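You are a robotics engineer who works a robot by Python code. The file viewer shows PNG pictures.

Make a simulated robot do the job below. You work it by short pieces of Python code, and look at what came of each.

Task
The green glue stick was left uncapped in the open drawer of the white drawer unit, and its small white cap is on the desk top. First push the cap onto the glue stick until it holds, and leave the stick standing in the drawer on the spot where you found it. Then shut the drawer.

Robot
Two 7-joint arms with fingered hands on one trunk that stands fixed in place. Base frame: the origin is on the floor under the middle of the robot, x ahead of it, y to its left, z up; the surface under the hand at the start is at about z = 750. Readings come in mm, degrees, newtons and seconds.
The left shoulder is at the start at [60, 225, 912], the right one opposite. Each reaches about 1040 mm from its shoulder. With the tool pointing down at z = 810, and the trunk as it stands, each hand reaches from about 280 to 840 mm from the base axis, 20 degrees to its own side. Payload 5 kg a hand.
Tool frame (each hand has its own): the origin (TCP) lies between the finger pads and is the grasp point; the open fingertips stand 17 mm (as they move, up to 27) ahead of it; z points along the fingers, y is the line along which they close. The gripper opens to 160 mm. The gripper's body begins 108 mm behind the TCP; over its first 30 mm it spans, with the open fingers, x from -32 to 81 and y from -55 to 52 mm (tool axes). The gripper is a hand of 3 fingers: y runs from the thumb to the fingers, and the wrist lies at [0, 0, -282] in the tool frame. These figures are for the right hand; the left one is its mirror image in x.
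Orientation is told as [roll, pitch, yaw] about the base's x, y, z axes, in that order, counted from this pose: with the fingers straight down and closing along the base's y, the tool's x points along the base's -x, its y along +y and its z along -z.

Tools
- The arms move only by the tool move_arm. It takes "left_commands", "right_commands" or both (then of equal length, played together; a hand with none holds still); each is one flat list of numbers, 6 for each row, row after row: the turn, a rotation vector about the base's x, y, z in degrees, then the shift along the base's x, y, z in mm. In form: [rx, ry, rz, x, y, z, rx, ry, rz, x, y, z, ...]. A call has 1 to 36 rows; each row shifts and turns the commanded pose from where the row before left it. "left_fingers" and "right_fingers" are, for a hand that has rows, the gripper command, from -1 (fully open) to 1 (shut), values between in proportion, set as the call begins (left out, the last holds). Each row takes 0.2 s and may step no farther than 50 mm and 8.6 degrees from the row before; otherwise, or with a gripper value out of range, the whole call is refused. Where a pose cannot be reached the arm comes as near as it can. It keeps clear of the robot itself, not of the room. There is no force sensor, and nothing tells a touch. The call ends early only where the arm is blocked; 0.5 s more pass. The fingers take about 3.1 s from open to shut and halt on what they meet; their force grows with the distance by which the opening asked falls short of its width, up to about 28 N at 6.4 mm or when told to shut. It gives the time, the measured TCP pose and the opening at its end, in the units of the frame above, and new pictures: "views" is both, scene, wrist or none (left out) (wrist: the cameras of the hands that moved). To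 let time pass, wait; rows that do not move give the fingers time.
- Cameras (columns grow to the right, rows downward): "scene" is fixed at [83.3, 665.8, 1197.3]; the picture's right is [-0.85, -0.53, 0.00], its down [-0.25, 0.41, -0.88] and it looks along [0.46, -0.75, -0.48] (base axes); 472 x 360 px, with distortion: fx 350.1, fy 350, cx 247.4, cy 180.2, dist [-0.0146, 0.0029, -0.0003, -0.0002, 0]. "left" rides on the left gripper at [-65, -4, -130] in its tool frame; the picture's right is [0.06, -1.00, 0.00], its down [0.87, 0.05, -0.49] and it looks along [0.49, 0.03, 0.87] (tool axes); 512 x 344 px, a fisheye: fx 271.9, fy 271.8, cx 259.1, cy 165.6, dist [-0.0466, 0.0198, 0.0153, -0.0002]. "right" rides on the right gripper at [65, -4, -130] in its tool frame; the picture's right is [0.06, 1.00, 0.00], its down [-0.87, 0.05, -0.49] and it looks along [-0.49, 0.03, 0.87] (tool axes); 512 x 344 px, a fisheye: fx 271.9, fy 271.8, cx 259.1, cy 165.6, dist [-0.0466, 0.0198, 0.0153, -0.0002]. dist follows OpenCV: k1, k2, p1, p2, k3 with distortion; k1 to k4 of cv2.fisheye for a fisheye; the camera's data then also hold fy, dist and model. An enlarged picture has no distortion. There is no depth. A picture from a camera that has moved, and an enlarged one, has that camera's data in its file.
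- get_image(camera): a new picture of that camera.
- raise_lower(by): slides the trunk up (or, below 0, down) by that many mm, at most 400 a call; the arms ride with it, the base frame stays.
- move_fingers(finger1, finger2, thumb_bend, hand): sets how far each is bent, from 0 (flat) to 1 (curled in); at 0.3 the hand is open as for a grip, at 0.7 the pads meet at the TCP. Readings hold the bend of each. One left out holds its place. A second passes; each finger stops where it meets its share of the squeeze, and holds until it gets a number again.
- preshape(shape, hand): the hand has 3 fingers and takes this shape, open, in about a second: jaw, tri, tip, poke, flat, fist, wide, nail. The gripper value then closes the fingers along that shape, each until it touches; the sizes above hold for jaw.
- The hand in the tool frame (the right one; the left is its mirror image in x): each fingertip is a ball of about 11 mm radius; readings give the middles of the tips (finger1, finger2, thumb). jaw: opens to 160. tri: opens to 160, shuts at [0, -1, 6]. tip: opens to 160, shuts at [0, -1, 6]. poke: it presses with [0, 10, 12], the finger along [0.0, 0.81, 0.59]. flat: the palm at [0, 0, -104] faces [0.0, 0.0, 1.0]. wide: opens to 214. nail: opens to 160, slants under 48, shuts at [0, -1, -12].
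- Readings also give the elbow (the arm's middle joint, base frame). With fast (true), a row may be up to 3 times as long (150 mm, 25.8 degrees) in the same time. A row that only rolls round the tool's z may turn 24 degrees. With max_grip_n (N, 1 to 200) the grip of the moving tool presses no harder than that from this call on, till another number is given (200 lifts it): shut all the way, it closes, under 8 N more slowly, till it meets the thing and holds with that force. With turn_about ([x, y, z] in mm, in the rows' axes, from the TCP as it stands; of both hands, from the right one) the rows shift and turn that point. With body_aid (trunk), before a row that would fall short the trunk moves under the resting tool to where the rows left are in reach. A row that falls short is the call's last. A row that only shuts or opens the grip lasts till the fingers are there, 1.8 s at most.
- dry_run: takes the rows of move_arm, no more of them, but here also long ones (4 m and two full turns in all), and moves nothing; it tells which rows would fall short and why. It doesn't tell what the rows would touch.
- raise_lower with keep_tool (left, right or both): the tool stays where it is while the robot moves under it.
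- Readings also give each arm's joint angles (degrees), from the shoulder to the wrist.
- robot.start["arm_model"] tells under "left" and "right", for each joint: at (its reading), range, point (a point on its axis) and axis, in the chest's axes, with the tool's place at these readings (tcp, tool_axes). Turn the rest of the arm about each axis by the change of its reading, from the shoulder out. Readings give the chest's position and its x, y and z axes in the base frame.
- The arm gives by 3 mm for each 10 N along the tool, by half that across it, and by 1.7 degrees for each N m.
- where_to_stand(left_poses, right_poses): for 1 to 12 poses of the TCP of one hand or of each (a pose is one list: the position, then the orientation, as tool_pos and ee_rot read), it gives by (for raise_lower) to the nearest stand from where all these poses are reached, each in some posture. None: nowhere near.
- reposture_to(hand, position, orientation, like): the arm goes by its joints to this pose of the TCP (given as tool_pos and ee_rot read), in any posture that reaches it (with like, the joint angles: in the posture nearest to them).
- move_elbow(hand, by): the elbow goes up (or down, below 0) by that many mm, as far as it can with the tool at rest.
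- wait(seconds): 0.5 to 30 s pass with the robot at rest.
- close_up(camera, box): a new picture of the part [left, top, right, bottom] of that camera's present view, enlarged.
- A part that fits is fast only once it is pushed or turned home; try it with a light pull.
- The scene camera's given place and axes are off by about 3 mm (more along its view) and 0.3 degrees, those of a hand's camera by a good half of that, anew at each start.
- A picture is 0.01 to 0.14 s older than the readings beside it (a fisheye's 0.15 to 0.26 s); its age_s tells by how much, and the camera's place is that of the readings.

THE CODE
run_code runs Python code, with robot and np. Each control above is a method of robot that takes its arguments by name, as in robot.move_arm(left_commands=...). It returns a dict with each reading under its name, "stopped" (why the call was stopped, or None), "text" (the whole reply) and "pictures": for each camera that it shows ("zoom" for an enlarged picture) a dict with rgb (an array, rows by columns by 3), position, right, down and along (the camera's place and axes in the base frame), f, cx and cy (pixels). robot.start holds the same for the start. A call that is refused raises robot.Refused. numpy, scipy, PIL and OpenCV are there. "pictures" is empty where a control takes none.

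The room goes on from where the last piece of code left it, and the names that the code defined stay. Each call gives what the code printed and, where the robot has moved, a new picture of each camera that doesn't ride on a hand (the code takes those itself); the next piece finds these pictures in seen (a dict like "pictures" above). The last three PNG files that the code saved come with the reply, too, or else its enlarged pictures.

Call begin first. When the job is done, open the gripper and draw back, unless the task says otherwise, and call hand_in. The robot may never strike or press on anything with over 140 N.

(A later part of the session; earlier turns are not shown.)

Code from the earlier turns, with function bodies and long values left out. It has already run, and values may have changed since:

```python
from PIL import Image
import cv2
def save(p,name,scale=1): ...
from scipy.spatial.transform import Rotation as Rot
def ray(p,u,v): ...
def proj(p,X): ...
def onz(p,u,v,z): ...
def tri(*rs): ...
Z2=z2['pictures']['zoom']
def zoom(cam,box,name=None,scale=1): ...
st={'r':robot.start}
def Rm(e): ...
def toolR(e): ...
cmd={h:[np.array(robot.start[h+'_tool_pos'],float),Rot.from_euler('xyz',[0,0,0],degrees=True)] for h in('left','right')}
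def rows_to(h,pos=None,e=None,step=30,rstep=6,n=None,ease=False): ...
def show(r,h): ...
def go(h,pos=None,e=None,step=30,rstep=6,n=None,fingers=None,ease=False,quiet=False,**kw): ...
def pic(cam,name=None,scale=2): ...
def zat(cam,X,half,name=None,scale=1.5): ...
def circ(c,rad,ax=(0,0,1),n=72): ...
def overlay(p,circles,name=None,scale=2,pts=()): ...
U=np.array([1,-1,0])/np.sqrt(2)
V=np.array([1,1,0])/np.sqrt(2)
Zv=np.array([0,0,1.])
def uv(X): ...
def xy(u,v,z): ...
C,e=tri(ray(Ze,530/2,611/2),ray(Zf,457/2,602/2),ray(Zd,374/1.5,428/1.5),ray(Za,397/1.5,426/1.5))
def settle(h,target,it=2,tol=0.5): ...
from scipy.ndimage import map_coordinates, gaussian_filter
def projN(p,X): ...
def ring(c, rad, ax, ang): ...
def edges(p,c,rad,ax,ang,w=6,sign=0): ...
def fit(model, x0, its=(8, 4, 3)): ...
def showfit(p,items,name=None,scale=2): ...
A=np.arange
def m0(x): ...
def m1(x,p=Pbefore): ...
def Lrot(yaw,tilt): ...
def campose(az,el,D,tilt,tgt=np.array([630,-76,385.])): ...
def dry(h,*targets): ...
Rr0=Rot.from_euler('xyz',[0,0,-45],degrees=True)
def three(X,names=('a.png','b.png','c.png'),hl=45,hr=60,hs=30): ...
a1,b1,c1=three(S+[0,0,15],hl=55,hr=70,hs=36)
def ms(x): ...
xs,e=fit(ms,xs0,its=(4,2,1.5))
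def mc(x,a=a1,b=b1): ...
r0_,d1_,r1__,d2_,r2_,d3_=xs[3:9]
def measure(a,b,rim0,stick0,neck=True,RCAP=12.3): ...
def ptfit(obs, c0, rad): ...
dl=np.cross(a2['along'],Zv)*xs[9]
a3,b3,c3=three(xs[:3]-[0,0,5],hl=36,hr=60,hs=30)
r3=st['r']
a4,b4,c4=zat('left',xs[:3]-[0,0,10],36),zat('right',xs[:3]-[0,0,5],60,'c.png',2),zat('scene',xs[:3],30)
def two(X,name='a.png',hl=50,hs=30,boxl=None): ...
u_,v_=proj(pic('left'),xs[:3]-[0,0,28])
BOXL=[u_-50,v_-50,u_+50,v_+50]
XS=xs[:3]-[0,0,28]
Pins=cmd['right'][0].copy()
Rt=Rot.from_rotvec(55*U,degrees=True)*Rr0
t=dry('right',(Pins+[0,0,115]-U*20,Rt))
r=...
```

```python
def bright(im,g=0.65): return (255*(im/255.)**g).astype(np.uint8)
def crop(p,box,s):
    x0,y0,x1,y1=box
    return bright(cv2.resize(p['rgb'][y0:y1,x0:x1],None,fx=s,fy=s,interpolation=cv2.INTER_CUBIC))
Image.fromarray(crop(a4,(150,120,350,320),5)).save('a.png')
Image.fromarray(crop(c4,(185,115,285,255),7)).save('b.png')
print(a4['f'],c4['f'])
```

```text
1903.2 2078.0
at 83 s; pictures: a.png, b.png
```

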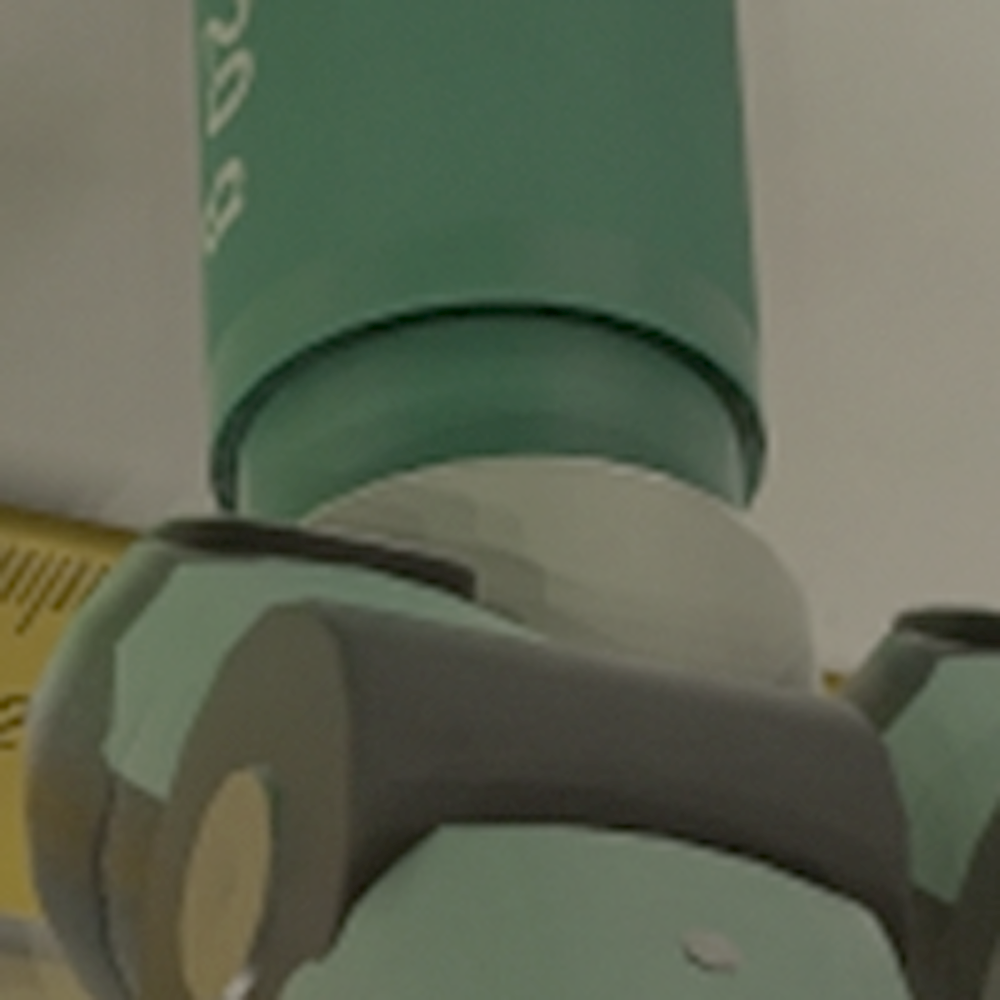

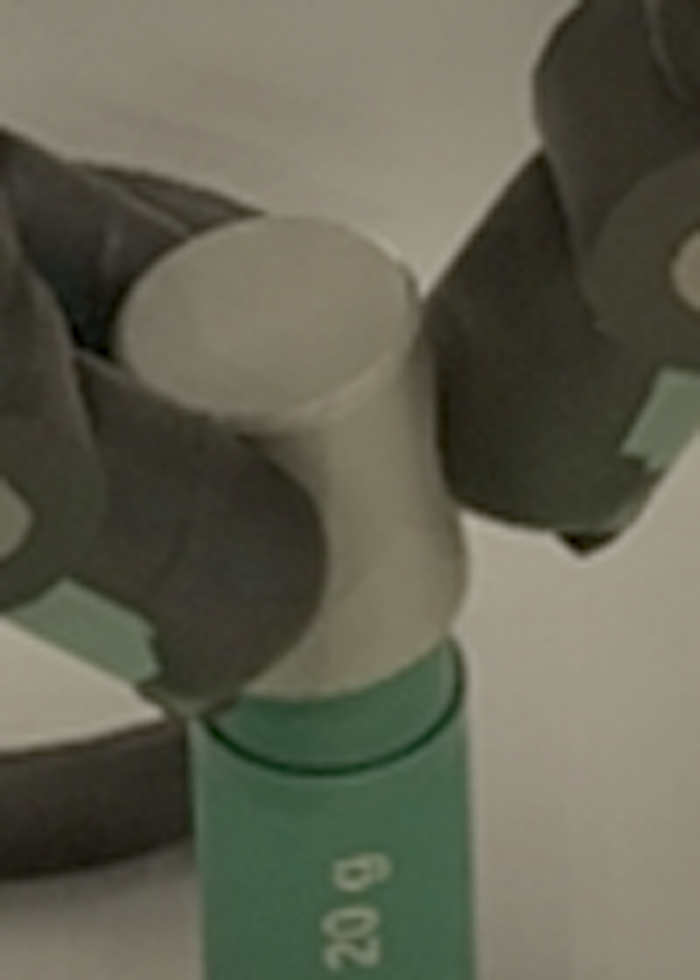

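```python
def width(p,X,rguess,hs):
    X=np.array(X,float); d=X-p['position']; d[2]=0; d/=np.linalg.norm(d); s=np.cross(d,Zv)
    g=gaussian_filter(p['rgb'].astype(float),(0.7,0.7,0)); out=[]
    t=np.arange(-rguess-6,rguess+6,0.02)
    pr=0
    for h in hs:
        q=projN(p,X+Zv*h+np.outer(t,s))
        pr=pr+np.stack([map_coordinates(g[...,k],[q[:,1],q[:,0]],order=3) for k in range(3)],1)
    m=np.linalg.norm(np.gradient(pr,axis=0),axis=1)
    a=t[t<0][np.argmax(m[t<0])]; b=t[t>0][np.argmax(m[t>0])]
    return a,b,(b-a)/2
Cs=onz(Z2,211.3,181,778.8)
print('cap scene',width(Z2,Cs,12,np.arange(-24,-4,2)), np.linalg.norm(Cs-Z2['position']),np.linalg.norm(C-Z2['position']))
Ss=onz(c1,469/2,389/2,391.2)
print('stick scene',width(c1,Ss,11,np.arange(-55,-35,2)),width(c1,Ss,11,np.arange(-26,-22,1)), np.linalg.norm(Ss-c1['position']),np.linalg.norm(xs[:3]-c1['position']))
print('stick left',width(a1,xs[:3]+dl,11,np.arange(-26,-21,1)),width(a1,xs[:3]+dl,10,np.arange(-15,-10,1)),width(a1,xs[:3]+dl,11,np.arange(-50,-40,1)))
Rr=Rot.from_rotvec(5.7*U+0.2*V,degrees=True)*Rr0
r=go('right',Pins+[0,0,100],Rr,rstep=4,ease=True)
r=go('right',Pins+[0,0,30]-V*1.5,step=12,ease=True)
r=go('right',Pins+[0,0,11]-V*1.5,step=4); r=robot.wait(seconds=0.5); st['r']=r; show(r,'right')
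a6,b6,c6=three(xs[:3]-[0,0,5],hl=36,hr=60,hs=30); r6=st['r']
```

```text
cap scene (np.float64(-12.760000000000112), np.float64(11.819999999999364), np.float64(12.289999999999738)) 1148.7402483097587 1160.1159483515125
stick scene (np.float64(-11.540000000000116), np.float64(11.099999999999401), np.float64(11.319999999999759)) (np.float64(-11.86000000000011), np.float64(10.919999999999405), np.float64(11.389999999999757)) 1217.497690594803 1223.9099214898438
stick left (np.float64(-11.40000000000012), np.float64(11.399999999999395), np.float64(11.399999999999757)) (np.float64(-10.100000000000126), np.float64(10.059999999999444), np.float64(10.079999999999785)) (np.float64(-11.460000000000118), np.float64(11.57999999999939), np.float64(11.519999999999754))
right t 86.8 pos [627.8, -80.1, 506.6] rot [5.6, 0.3, -45.0] w 14.4 stopped None
right t 89.1 pos [627.6, -80.3, 434.6] rot [5.7, 0.2, -45.0] w 14.4 stopped None
right t 90.3 pos [626.2, -79.7, 416.8] rot [5.7, 0.2, -45.0] w 14.4 stopped None
right t 90.8 pos [626.1, -79.7, 417.0] rot [5.7, 0.2, -45.0] w 14.4 stopped None
at 91 s; pictures: scene, a.png, b.png, c.png
```

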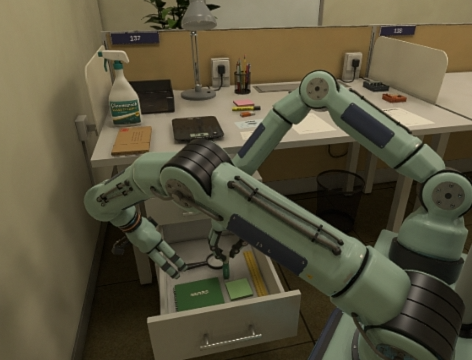

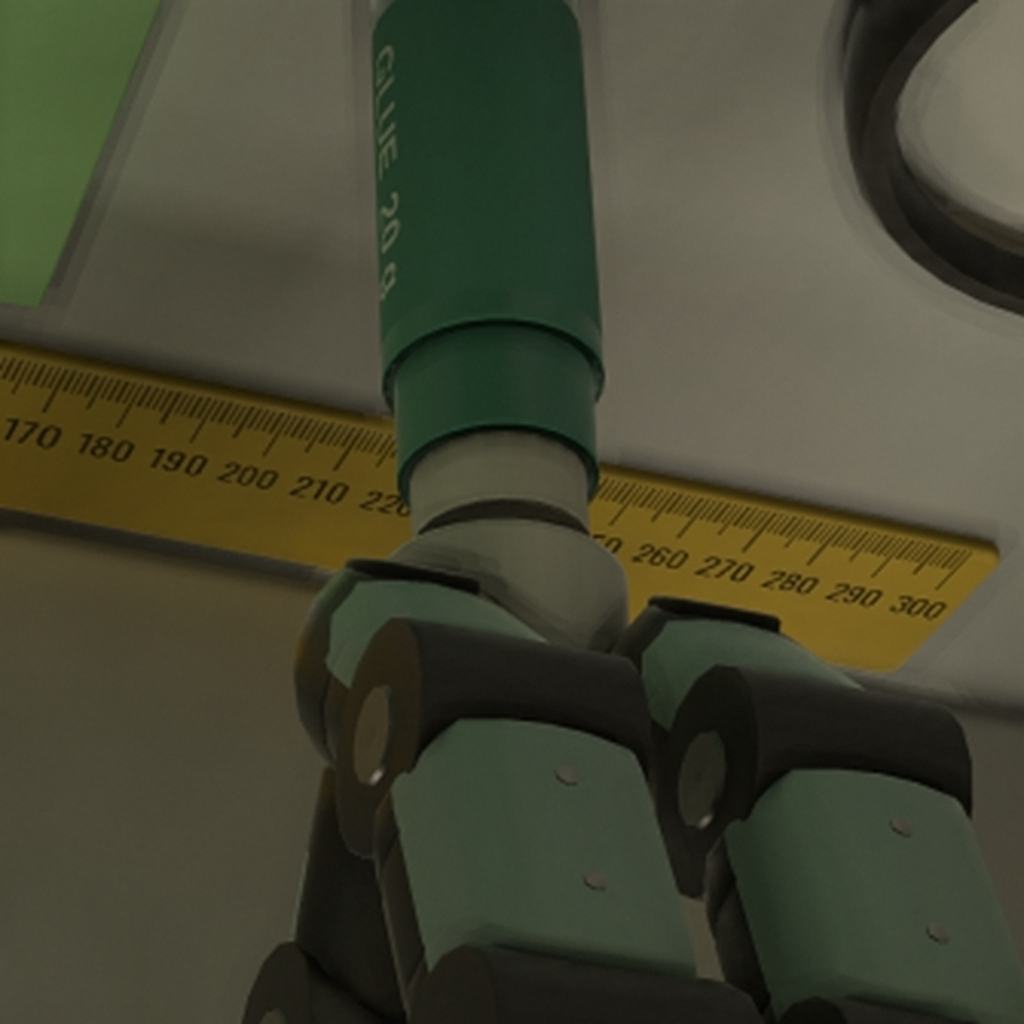

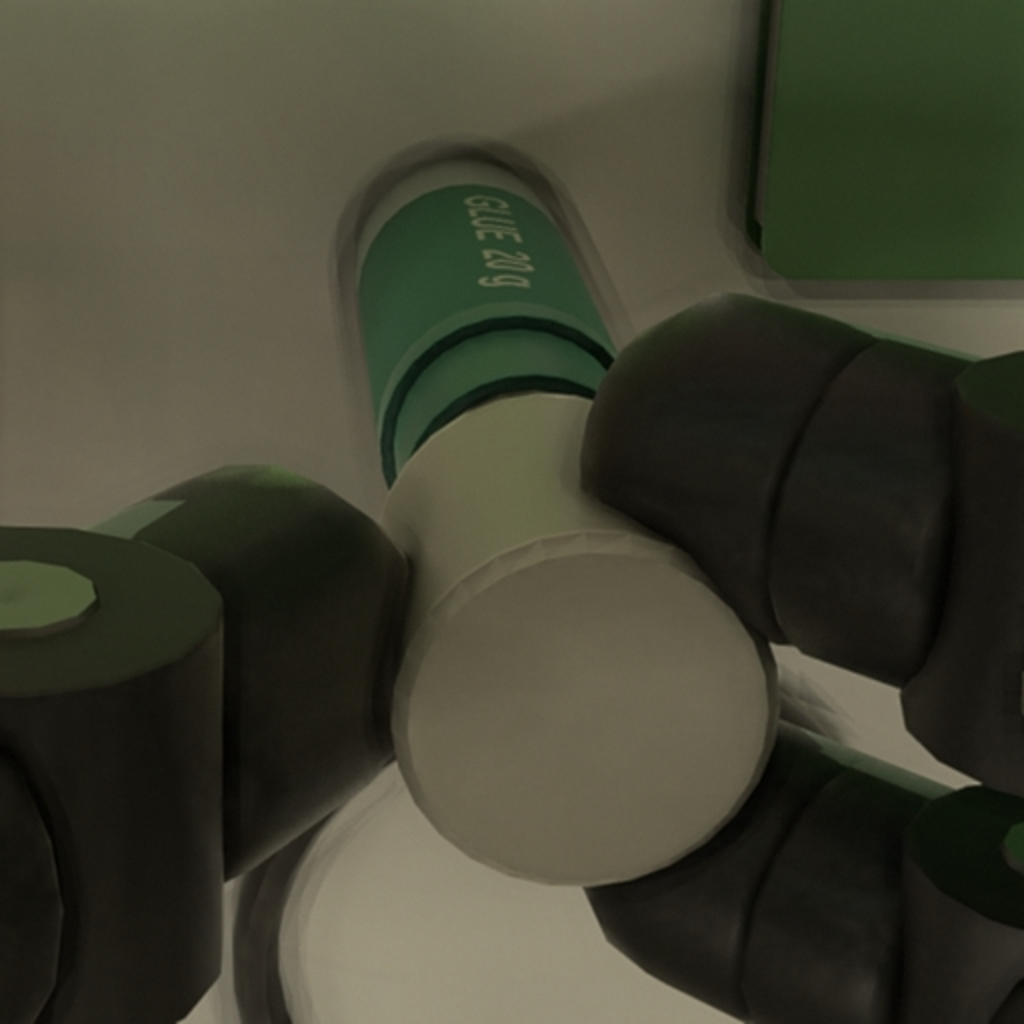

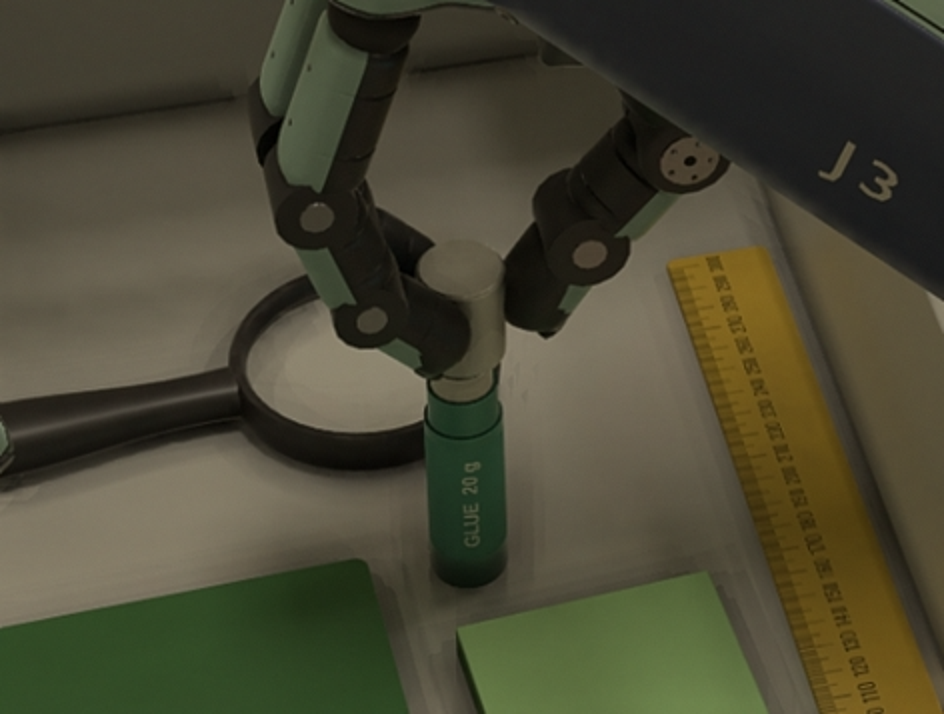

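```python
def prof(p,X,hs,lo,hi):
    X=np.array(X,float); d=X-p['position']; d[2]=0; d/=np.linalg.norm(d); s=np.cross(d,Zv)
    g=gaussian_filter(p['rgb'].astype(float),(0.7,0.7,0)); t=np.arange(lo,hi,0.02); pr=0
    for h in hs:
        q=projN(p,X+Zv*h+np.outer(t,s))
        pr=pr+np.stack([map_coordinates(g[...,k],[q[:,1],q[:,0]],order=3) for k in range(3)],1)
    m=np.linalg.norm(np.gradient(pr,axis=0),axis=1)/len(hs)/0.02
    return t[np.argmax(m)],m.max(),s
SL=xs[:3]+dl; SS=Ss.copy()
def lateral(a,c,zrim):
    h=zrim-391.2; res=[];Ms=[]
    for p,X,sg,hh in ((a,SL,-1,[1,2,3]),(c,SS,1,[1,2,3,4,5])):
        l1,_,s=prof(p,X,[-26,-25,-24,-23],-14,-9); r1_,_,_=prof(p,X,[-26,-25,-24,-23],9,14)
        l2,_,_=prof(p,X,[-58,-56,-54,-52],-14,-9); r2_,_,_=prof(p,X,[-58,-56,-54,-52],9,14)
        c1_=(l1+r1_)/2; c2_=(l2+r2_)/2; axis=c1_+(c1_-c2_)/30.5*(h+3+24.5)*0.5
        lo,hi=(10,15) if sg>0 else (-15,-10)
        e,m,_=prof(p,X,[h+k for k in hh],lo,hi)
        cc=e-sg*12.4*((r1_-l1)/2/11.42)
        print('  stick',round(c1_,2),round(c2_,2),'r',round((r1_-l1)/2,2),'cap',round(cc,2),'edge strength',round(m,1),'off',round(cc-axis,2))
        res.append(cc-axis);Ms.append([s@U,s@V])
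    o=np.linalg.solve(np.array(Ms),res); print('offset u,v',o); return o
lateral(a3,c3,390.5); lateral(a6,c6,393.3)
r=go('right',cmd['right'][0]+[0,0,-8],n=5); r=robot.wait(seconds=0.5); st['r']=r; show(r,'right')
a7,b7,c7=three(xs[:3]-[0,0,20],hl=45,hr=60,hs=30); r7=st['r']
o=lateral(a7,c7,r['right_tool_pos'][2]-23.7)
```

```text
stick -0.15 0.03 r 11.25 cap -0.46 edge strength 69.8 off -0.24
  stick -0.53 -0.26 r 11.33 cap -0.38 edge strength 79.6 off 0.27
offset u,v [ 0.41 -0.33]
  stick -0.37 -0.28 r 11.39 cap -0.23 edge strength 63.6 off 0.18
  stick -0.81 -0.64 r 11.37 cap -0.23 edge strength 82.4 off 0.67
offset u,v [ 0.12 -0.69]
right t 92.1 pos [625.6, -81.0, 409.3] rot [5.7, 0.2, -45.0] w 14.4 stopped None
right t 92.6 pos [625.6, -81.0, 409.5] rot [5.7, 0.2, -45.0] w 14.4 stopped None
  stick -0.41 -0.38 r 11.41 cap -0.05 edge strength 50.4 off 0.37
  stick -0.86 -0.67 r 11.42 cap 0.62 edge strength 83.3 off 1.55
offset u,v [ 0.33 -1.62]
at 93 s; pictures: scene, a.png, b.png, c.png
```

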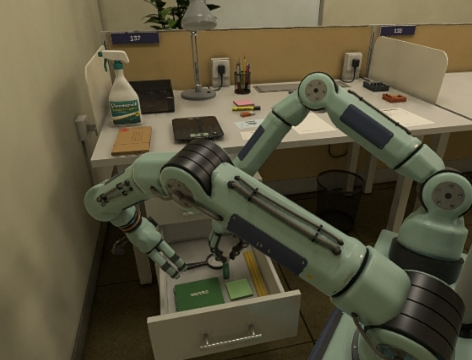

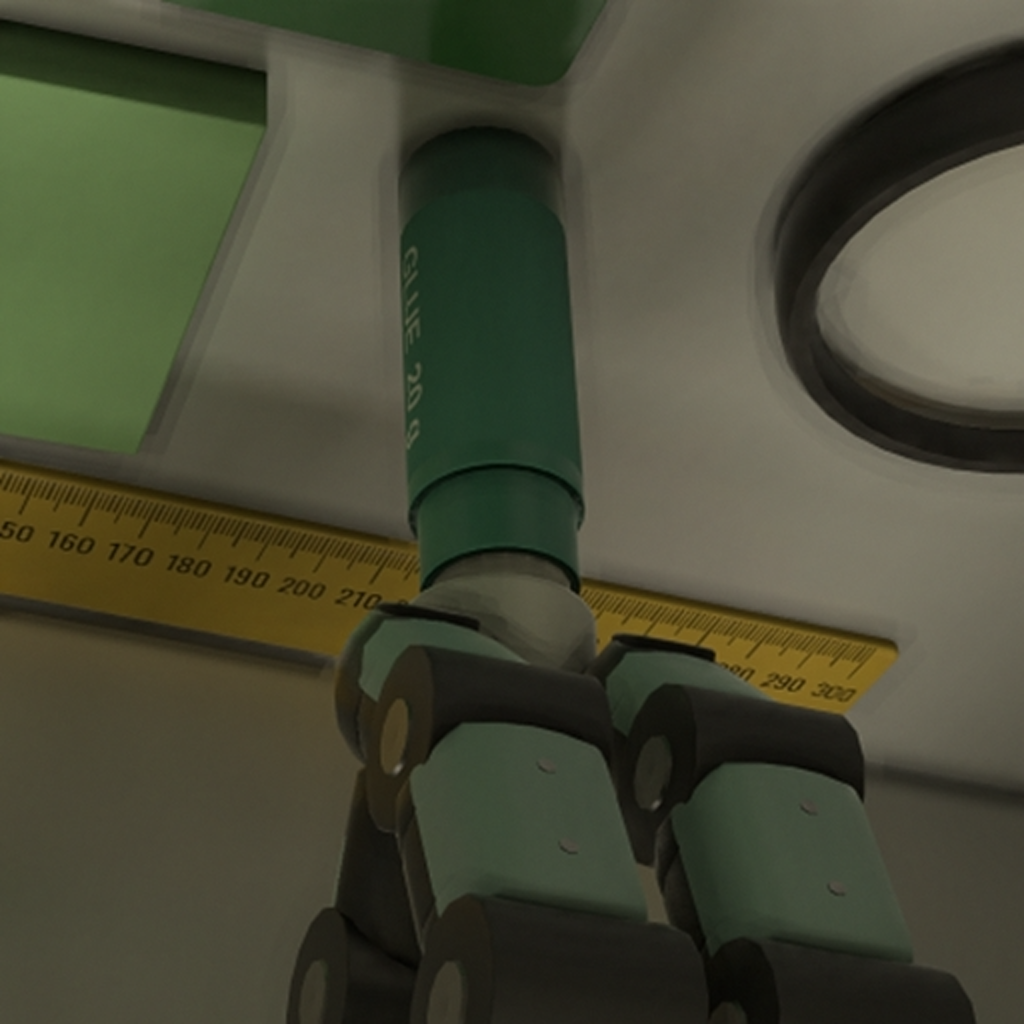

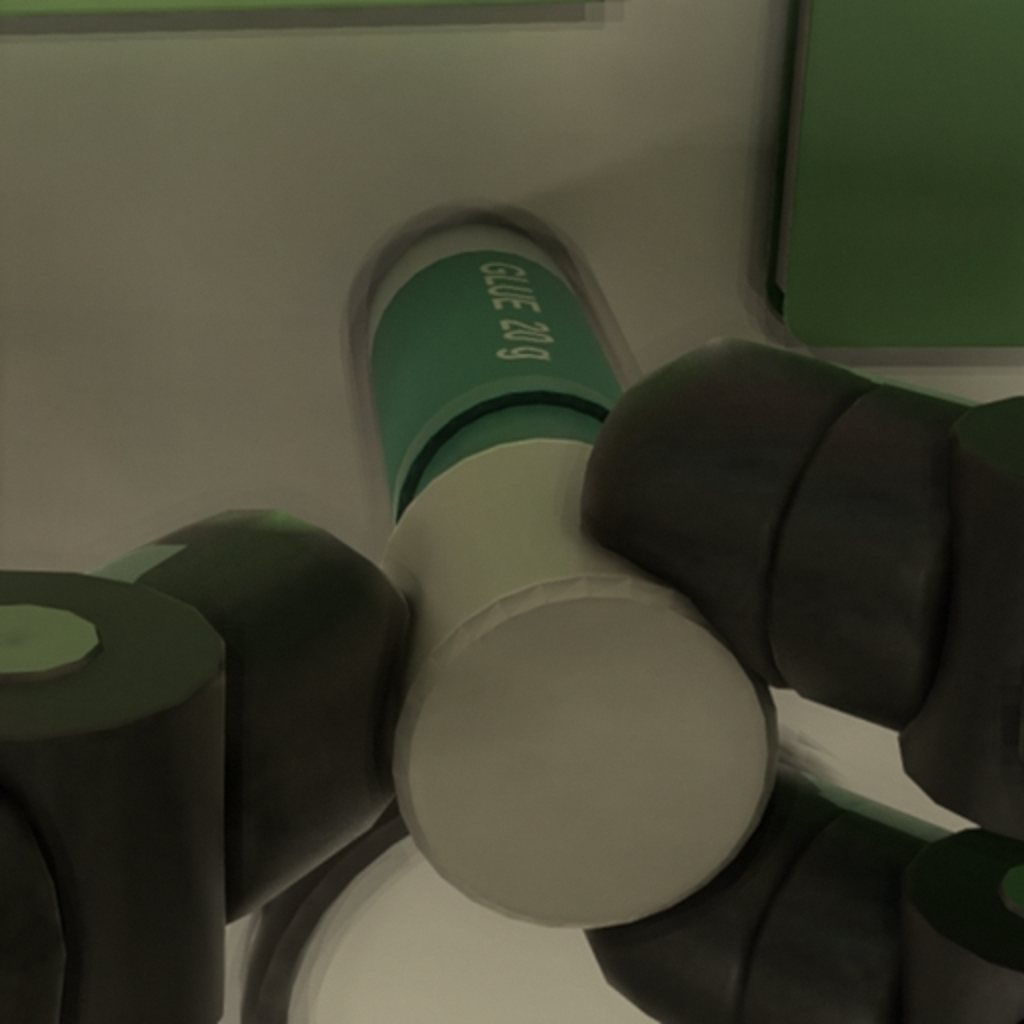

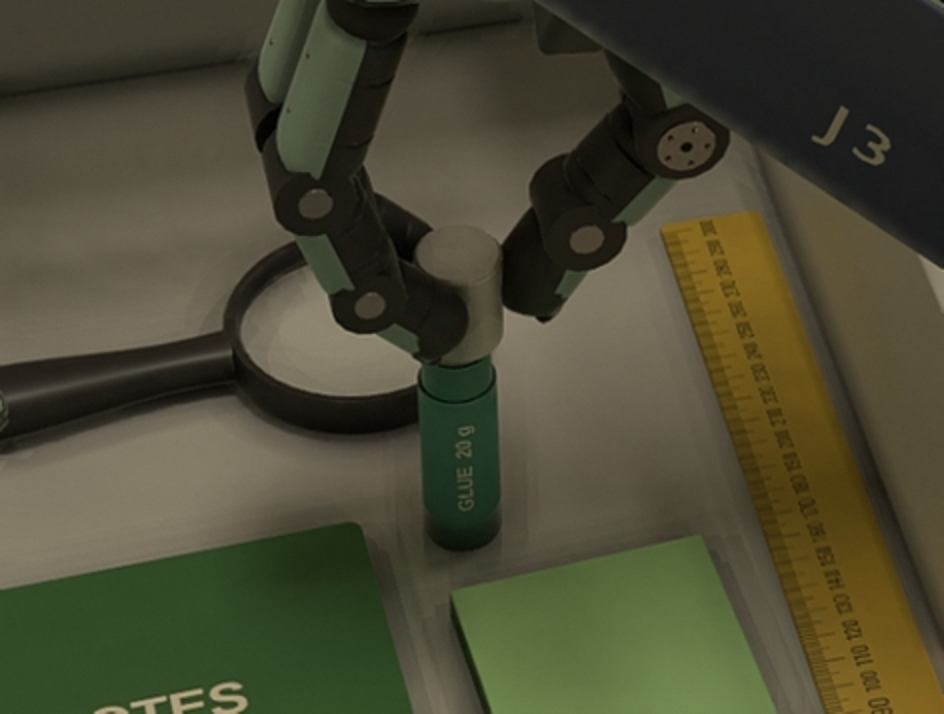

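```python
def measure(a,b,tcp,draw=False):
    side=np.cross(a['along'],Zv)
    def m(x):
        c=x[:3]; dl=side*x[3]; rim=x[4:7]
        return [(a,c+dl-Zv*d2_,11.2,Zv,A(-10,145,5),1),(b,c-Zv*d2_,11.2,Zv,A(-80,30,4),1),
            (b,rim,12.35,Zv,A(-72,8,3),-1),(a,rim+dl,12.35,Zv,A(30,150,4),0)]
    x0=list(xs[:3])+[xs[9]]+list(np.array(tcp)+xy(-0.9,3.9,-23.5))
    x,e=fit(m,x0,its=(10,5,3,2))
    print('stick',uv(x[:3]),'d',round(x[3],2),'rim',uv(x[4:7]),'offset',uv(x[4:7]-x[:3]),'gap to shoulder',round(x[6]-x[2]+d2_,1),'res',round(e,2))
    if draw:
        showfit(a,m(x),'a.png');showfit(b,m(x),'b.png')
    return uv(x[4:7]-x[:3])
measure(a3,b3,r3['right_tool_pos']);measure(a4,b4,[628.7,-79.7,402]);measure(a6,b6,r6['right_tool_pos']);_=measure(a7,b7,r7['right_tool_pos'],True)
```

```text
stick [497.17 390.76 392.36] d 1.5 rim [497.01 390.91 392.93] offset [-0.16  0.15  0.57] gap to shoulder 21.3 res 0.25
stick [495.95 390.42 392.46] d -0.15 rim [497.91 392.98 381.49] offset [  1.96   2.57 -10.97] gap to shoulder 9.7 res 0.32
stick [496.24 390.95 392.55] d 0.19 rim [495.88 390.49 396.32] offset [-0.36 -0.46  3.77] gap to shoulder 24.5 res 0.26
stick [496.56 391.2  392.68] d 0.75 rim [497.36 390.27 385.02] offset [ 0.81 -0.93 -7.66] gap to shoulder 13.0 res 0.26
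at 93 s; pictures: a.png, b.png
```

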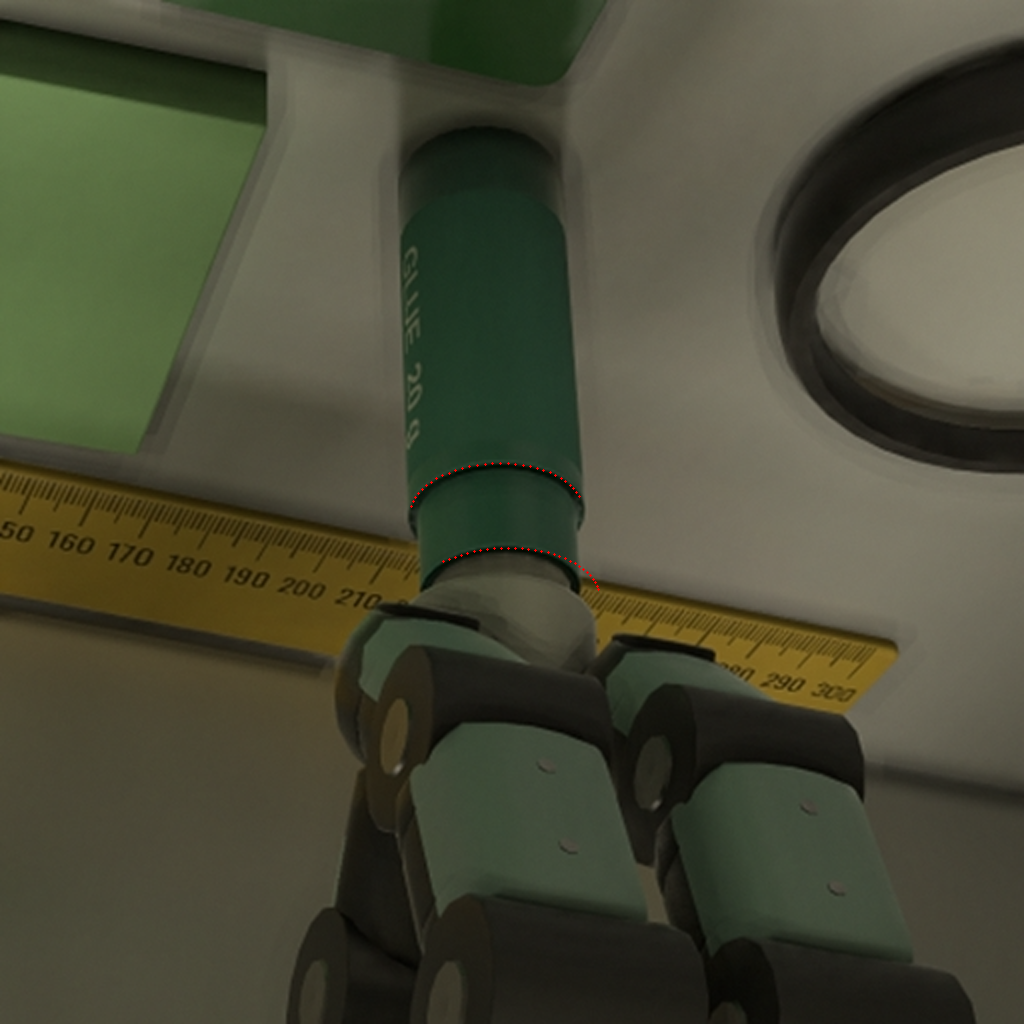

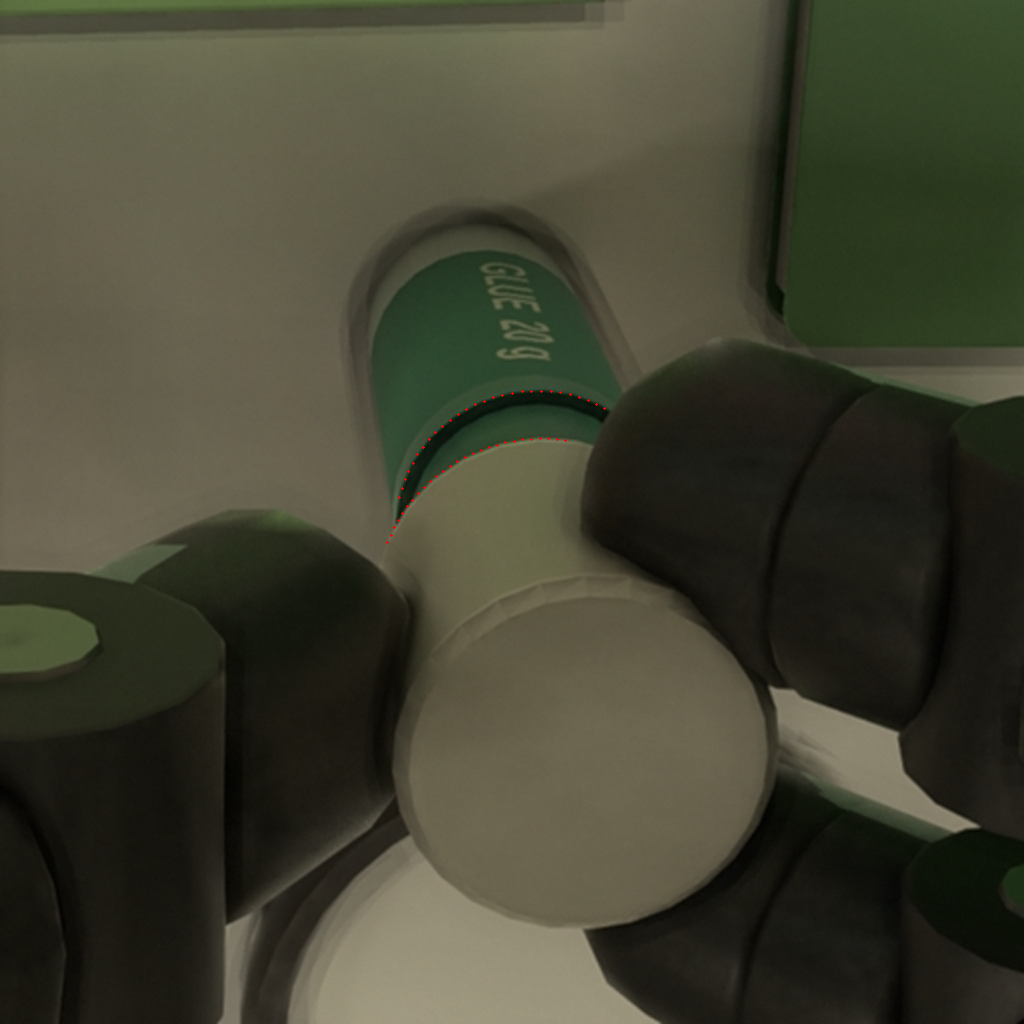

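```python
def step(du=0,dv=0,dz=0,name='a.png',e=None,n=3,**kw):
    r=go('right',cmd['right'][0]+xy(du,dv,dz),e,n=n,quiet=True,**kw); r=robot.wait(seconds=0.5); st['r']=r
    p=np.array(r['right_tool_pos'])
    print('tcp uvz',uv(p),'meas-cmd',uv(p-cmd['right'][0]),'rot',r['right_ee_rot'],'w',r['right_grip_width'])
    a,c=two(XS,name,boxl=BOXL); b=zat('right',xs[:3]-[0,0,10],60)
    o=lateral(a,c,p[2]-22.5)
    return a,b,c,r,o
s8=step(0,1.2,-1.5)
```

```text
tcp uvz [500.   387.71 409.5 ] meas-cmd [-0.11  0.17  0.3 ] rot [5.7, 0.2, -45.0] w 14.4
  stick -0.38 -0.29 r 11.36 cap -0.35 edge strength 71.8 off 0.07
  stick -0.95 -0.67 r 11.35 cap -0.44 edge strength 89.3 off 0.61
offset u,v [ 0.22 -0.65]
at 94 s; pictures: scene, a.png
```

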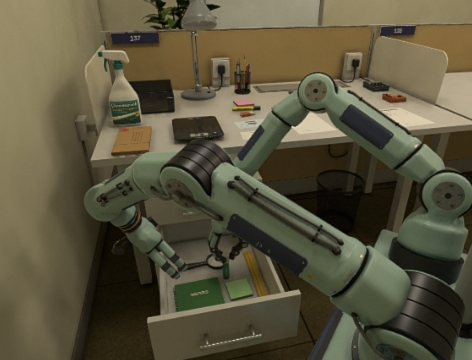

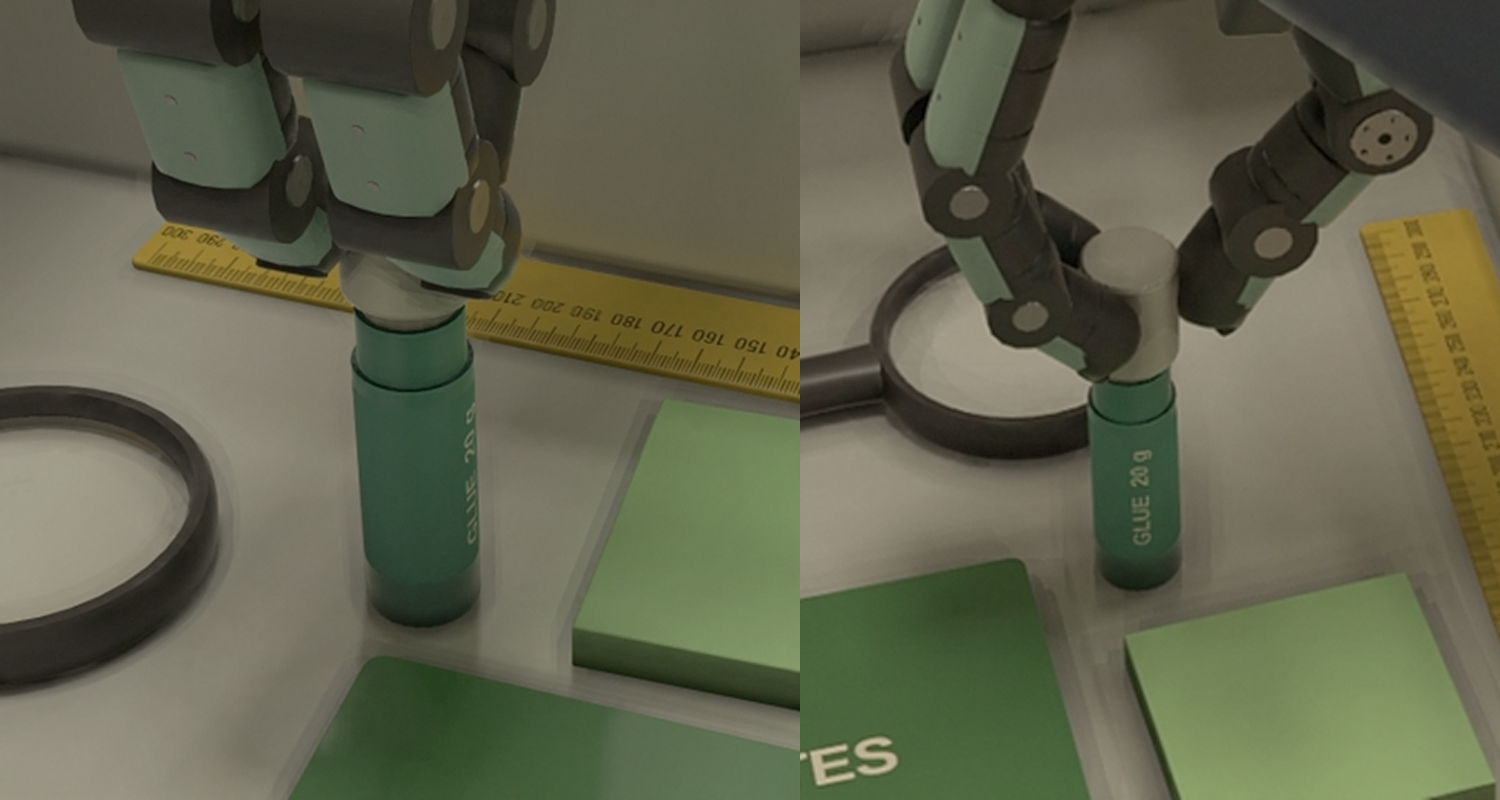

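```python
s9=step(0,0.2,-2.5,'a.png')
s10=step(-0.5*s9[4][0],-0.6*(s9[4][1]+0.3),-2.5,'b.png')
```

```text
tcp uvz [500.35 386.93 406.8 ] meas-cmd [ 0.25 -0.81  0.1 ] rot [5.7, 0.2, -45.0] w 14.4
  stick -0.36 -0.27 r 11.36 cap 0.03 edge strength 61.5 off 0.43
  stick -0.94 -0.67 r 11.36 cap -0.65 edge strength 88.8 off 0.38
offset u,v [-0.32 -0.33]
tcp uvz [500.49 388.34 404.9 ] meas-cmd [0.23 0.58 0.7 ] rot [5.7, 0.2, -45.0] w 14.4
  stick -0.23 -0.26 r 11.41 cap -0.35 edge strength 59.8 off -0.13
  stick -0.74 -0.59 r 11.38 cap -1.18 edge strength 91.4 off -0.39
offset u,v [-0.04  0.4 ]
at 96 s; pictures: scene, a.png, b.png
```

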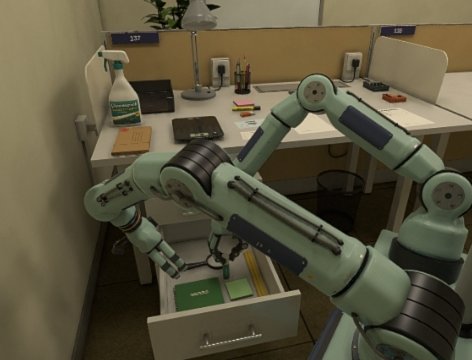

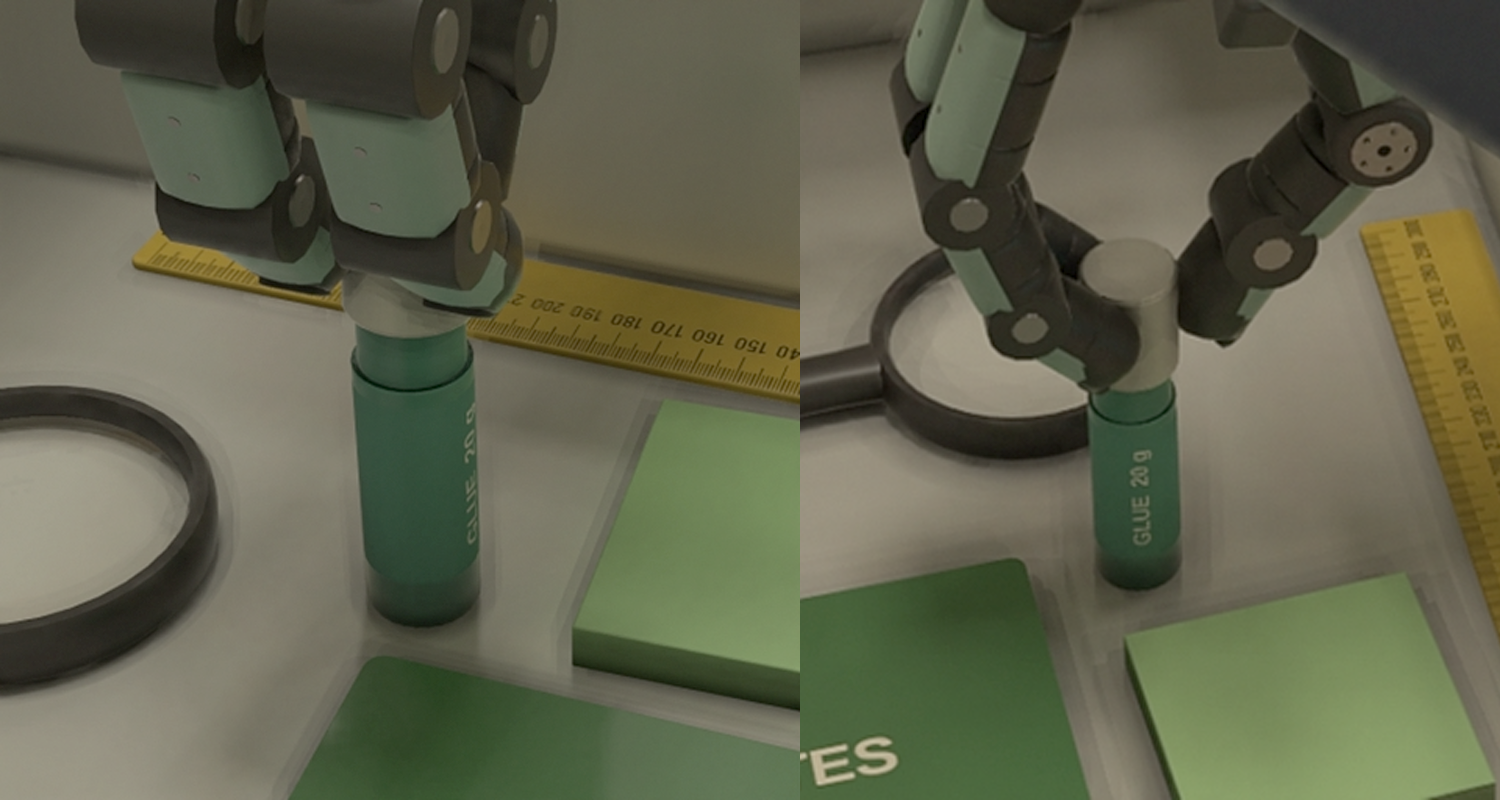

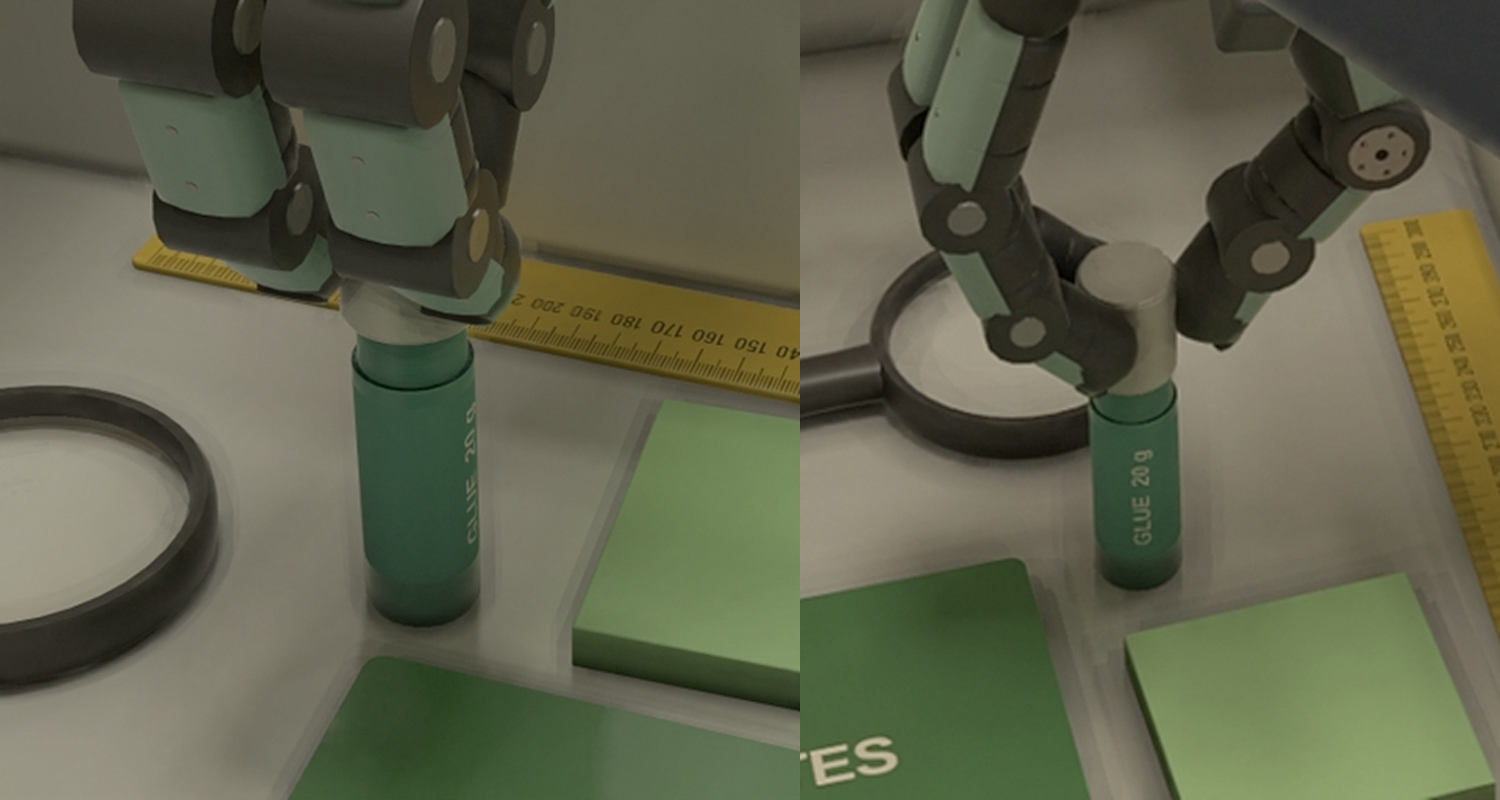

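```python
s11=step(0,-0.6,-2.5,'a.png')
s12=step(0,-0.5,-2.5,'b.png')
save(s12[1],'c.png',2)
```

```text
tcp uvz [500.35 389.05 403.4 ] meas-cmd [0.09 1.89 1.7 ] rot [5.8, 0.2, -45.0] w 14.4
  stick -0.12 -0.14 r 11.38 cap -0.78 edge strength 65.4 off -0.67
  stick -0.82 -0.63 r 11.4 cap -1.48 edge strength 83.9 off -0.6
offset u,v [0.49 0.54]
tcp uvz [501.48 387.07 403.6 ] meas-cmd [1.22 0.41 4.4 ] rot [5.8, 0.1, -45.0] w 15.0
  stick -0.16 -0.16 r 11.42 cap -0.74 edge strength 60.9 off -0.58
  stick -0.56 -0.55 r 11.4 cap -1.14 edge strength 94.0 off -0.58
offset u,v [0.4  0.52]
at 100 s; pictures: scene, a.png, b.png, c.png
```

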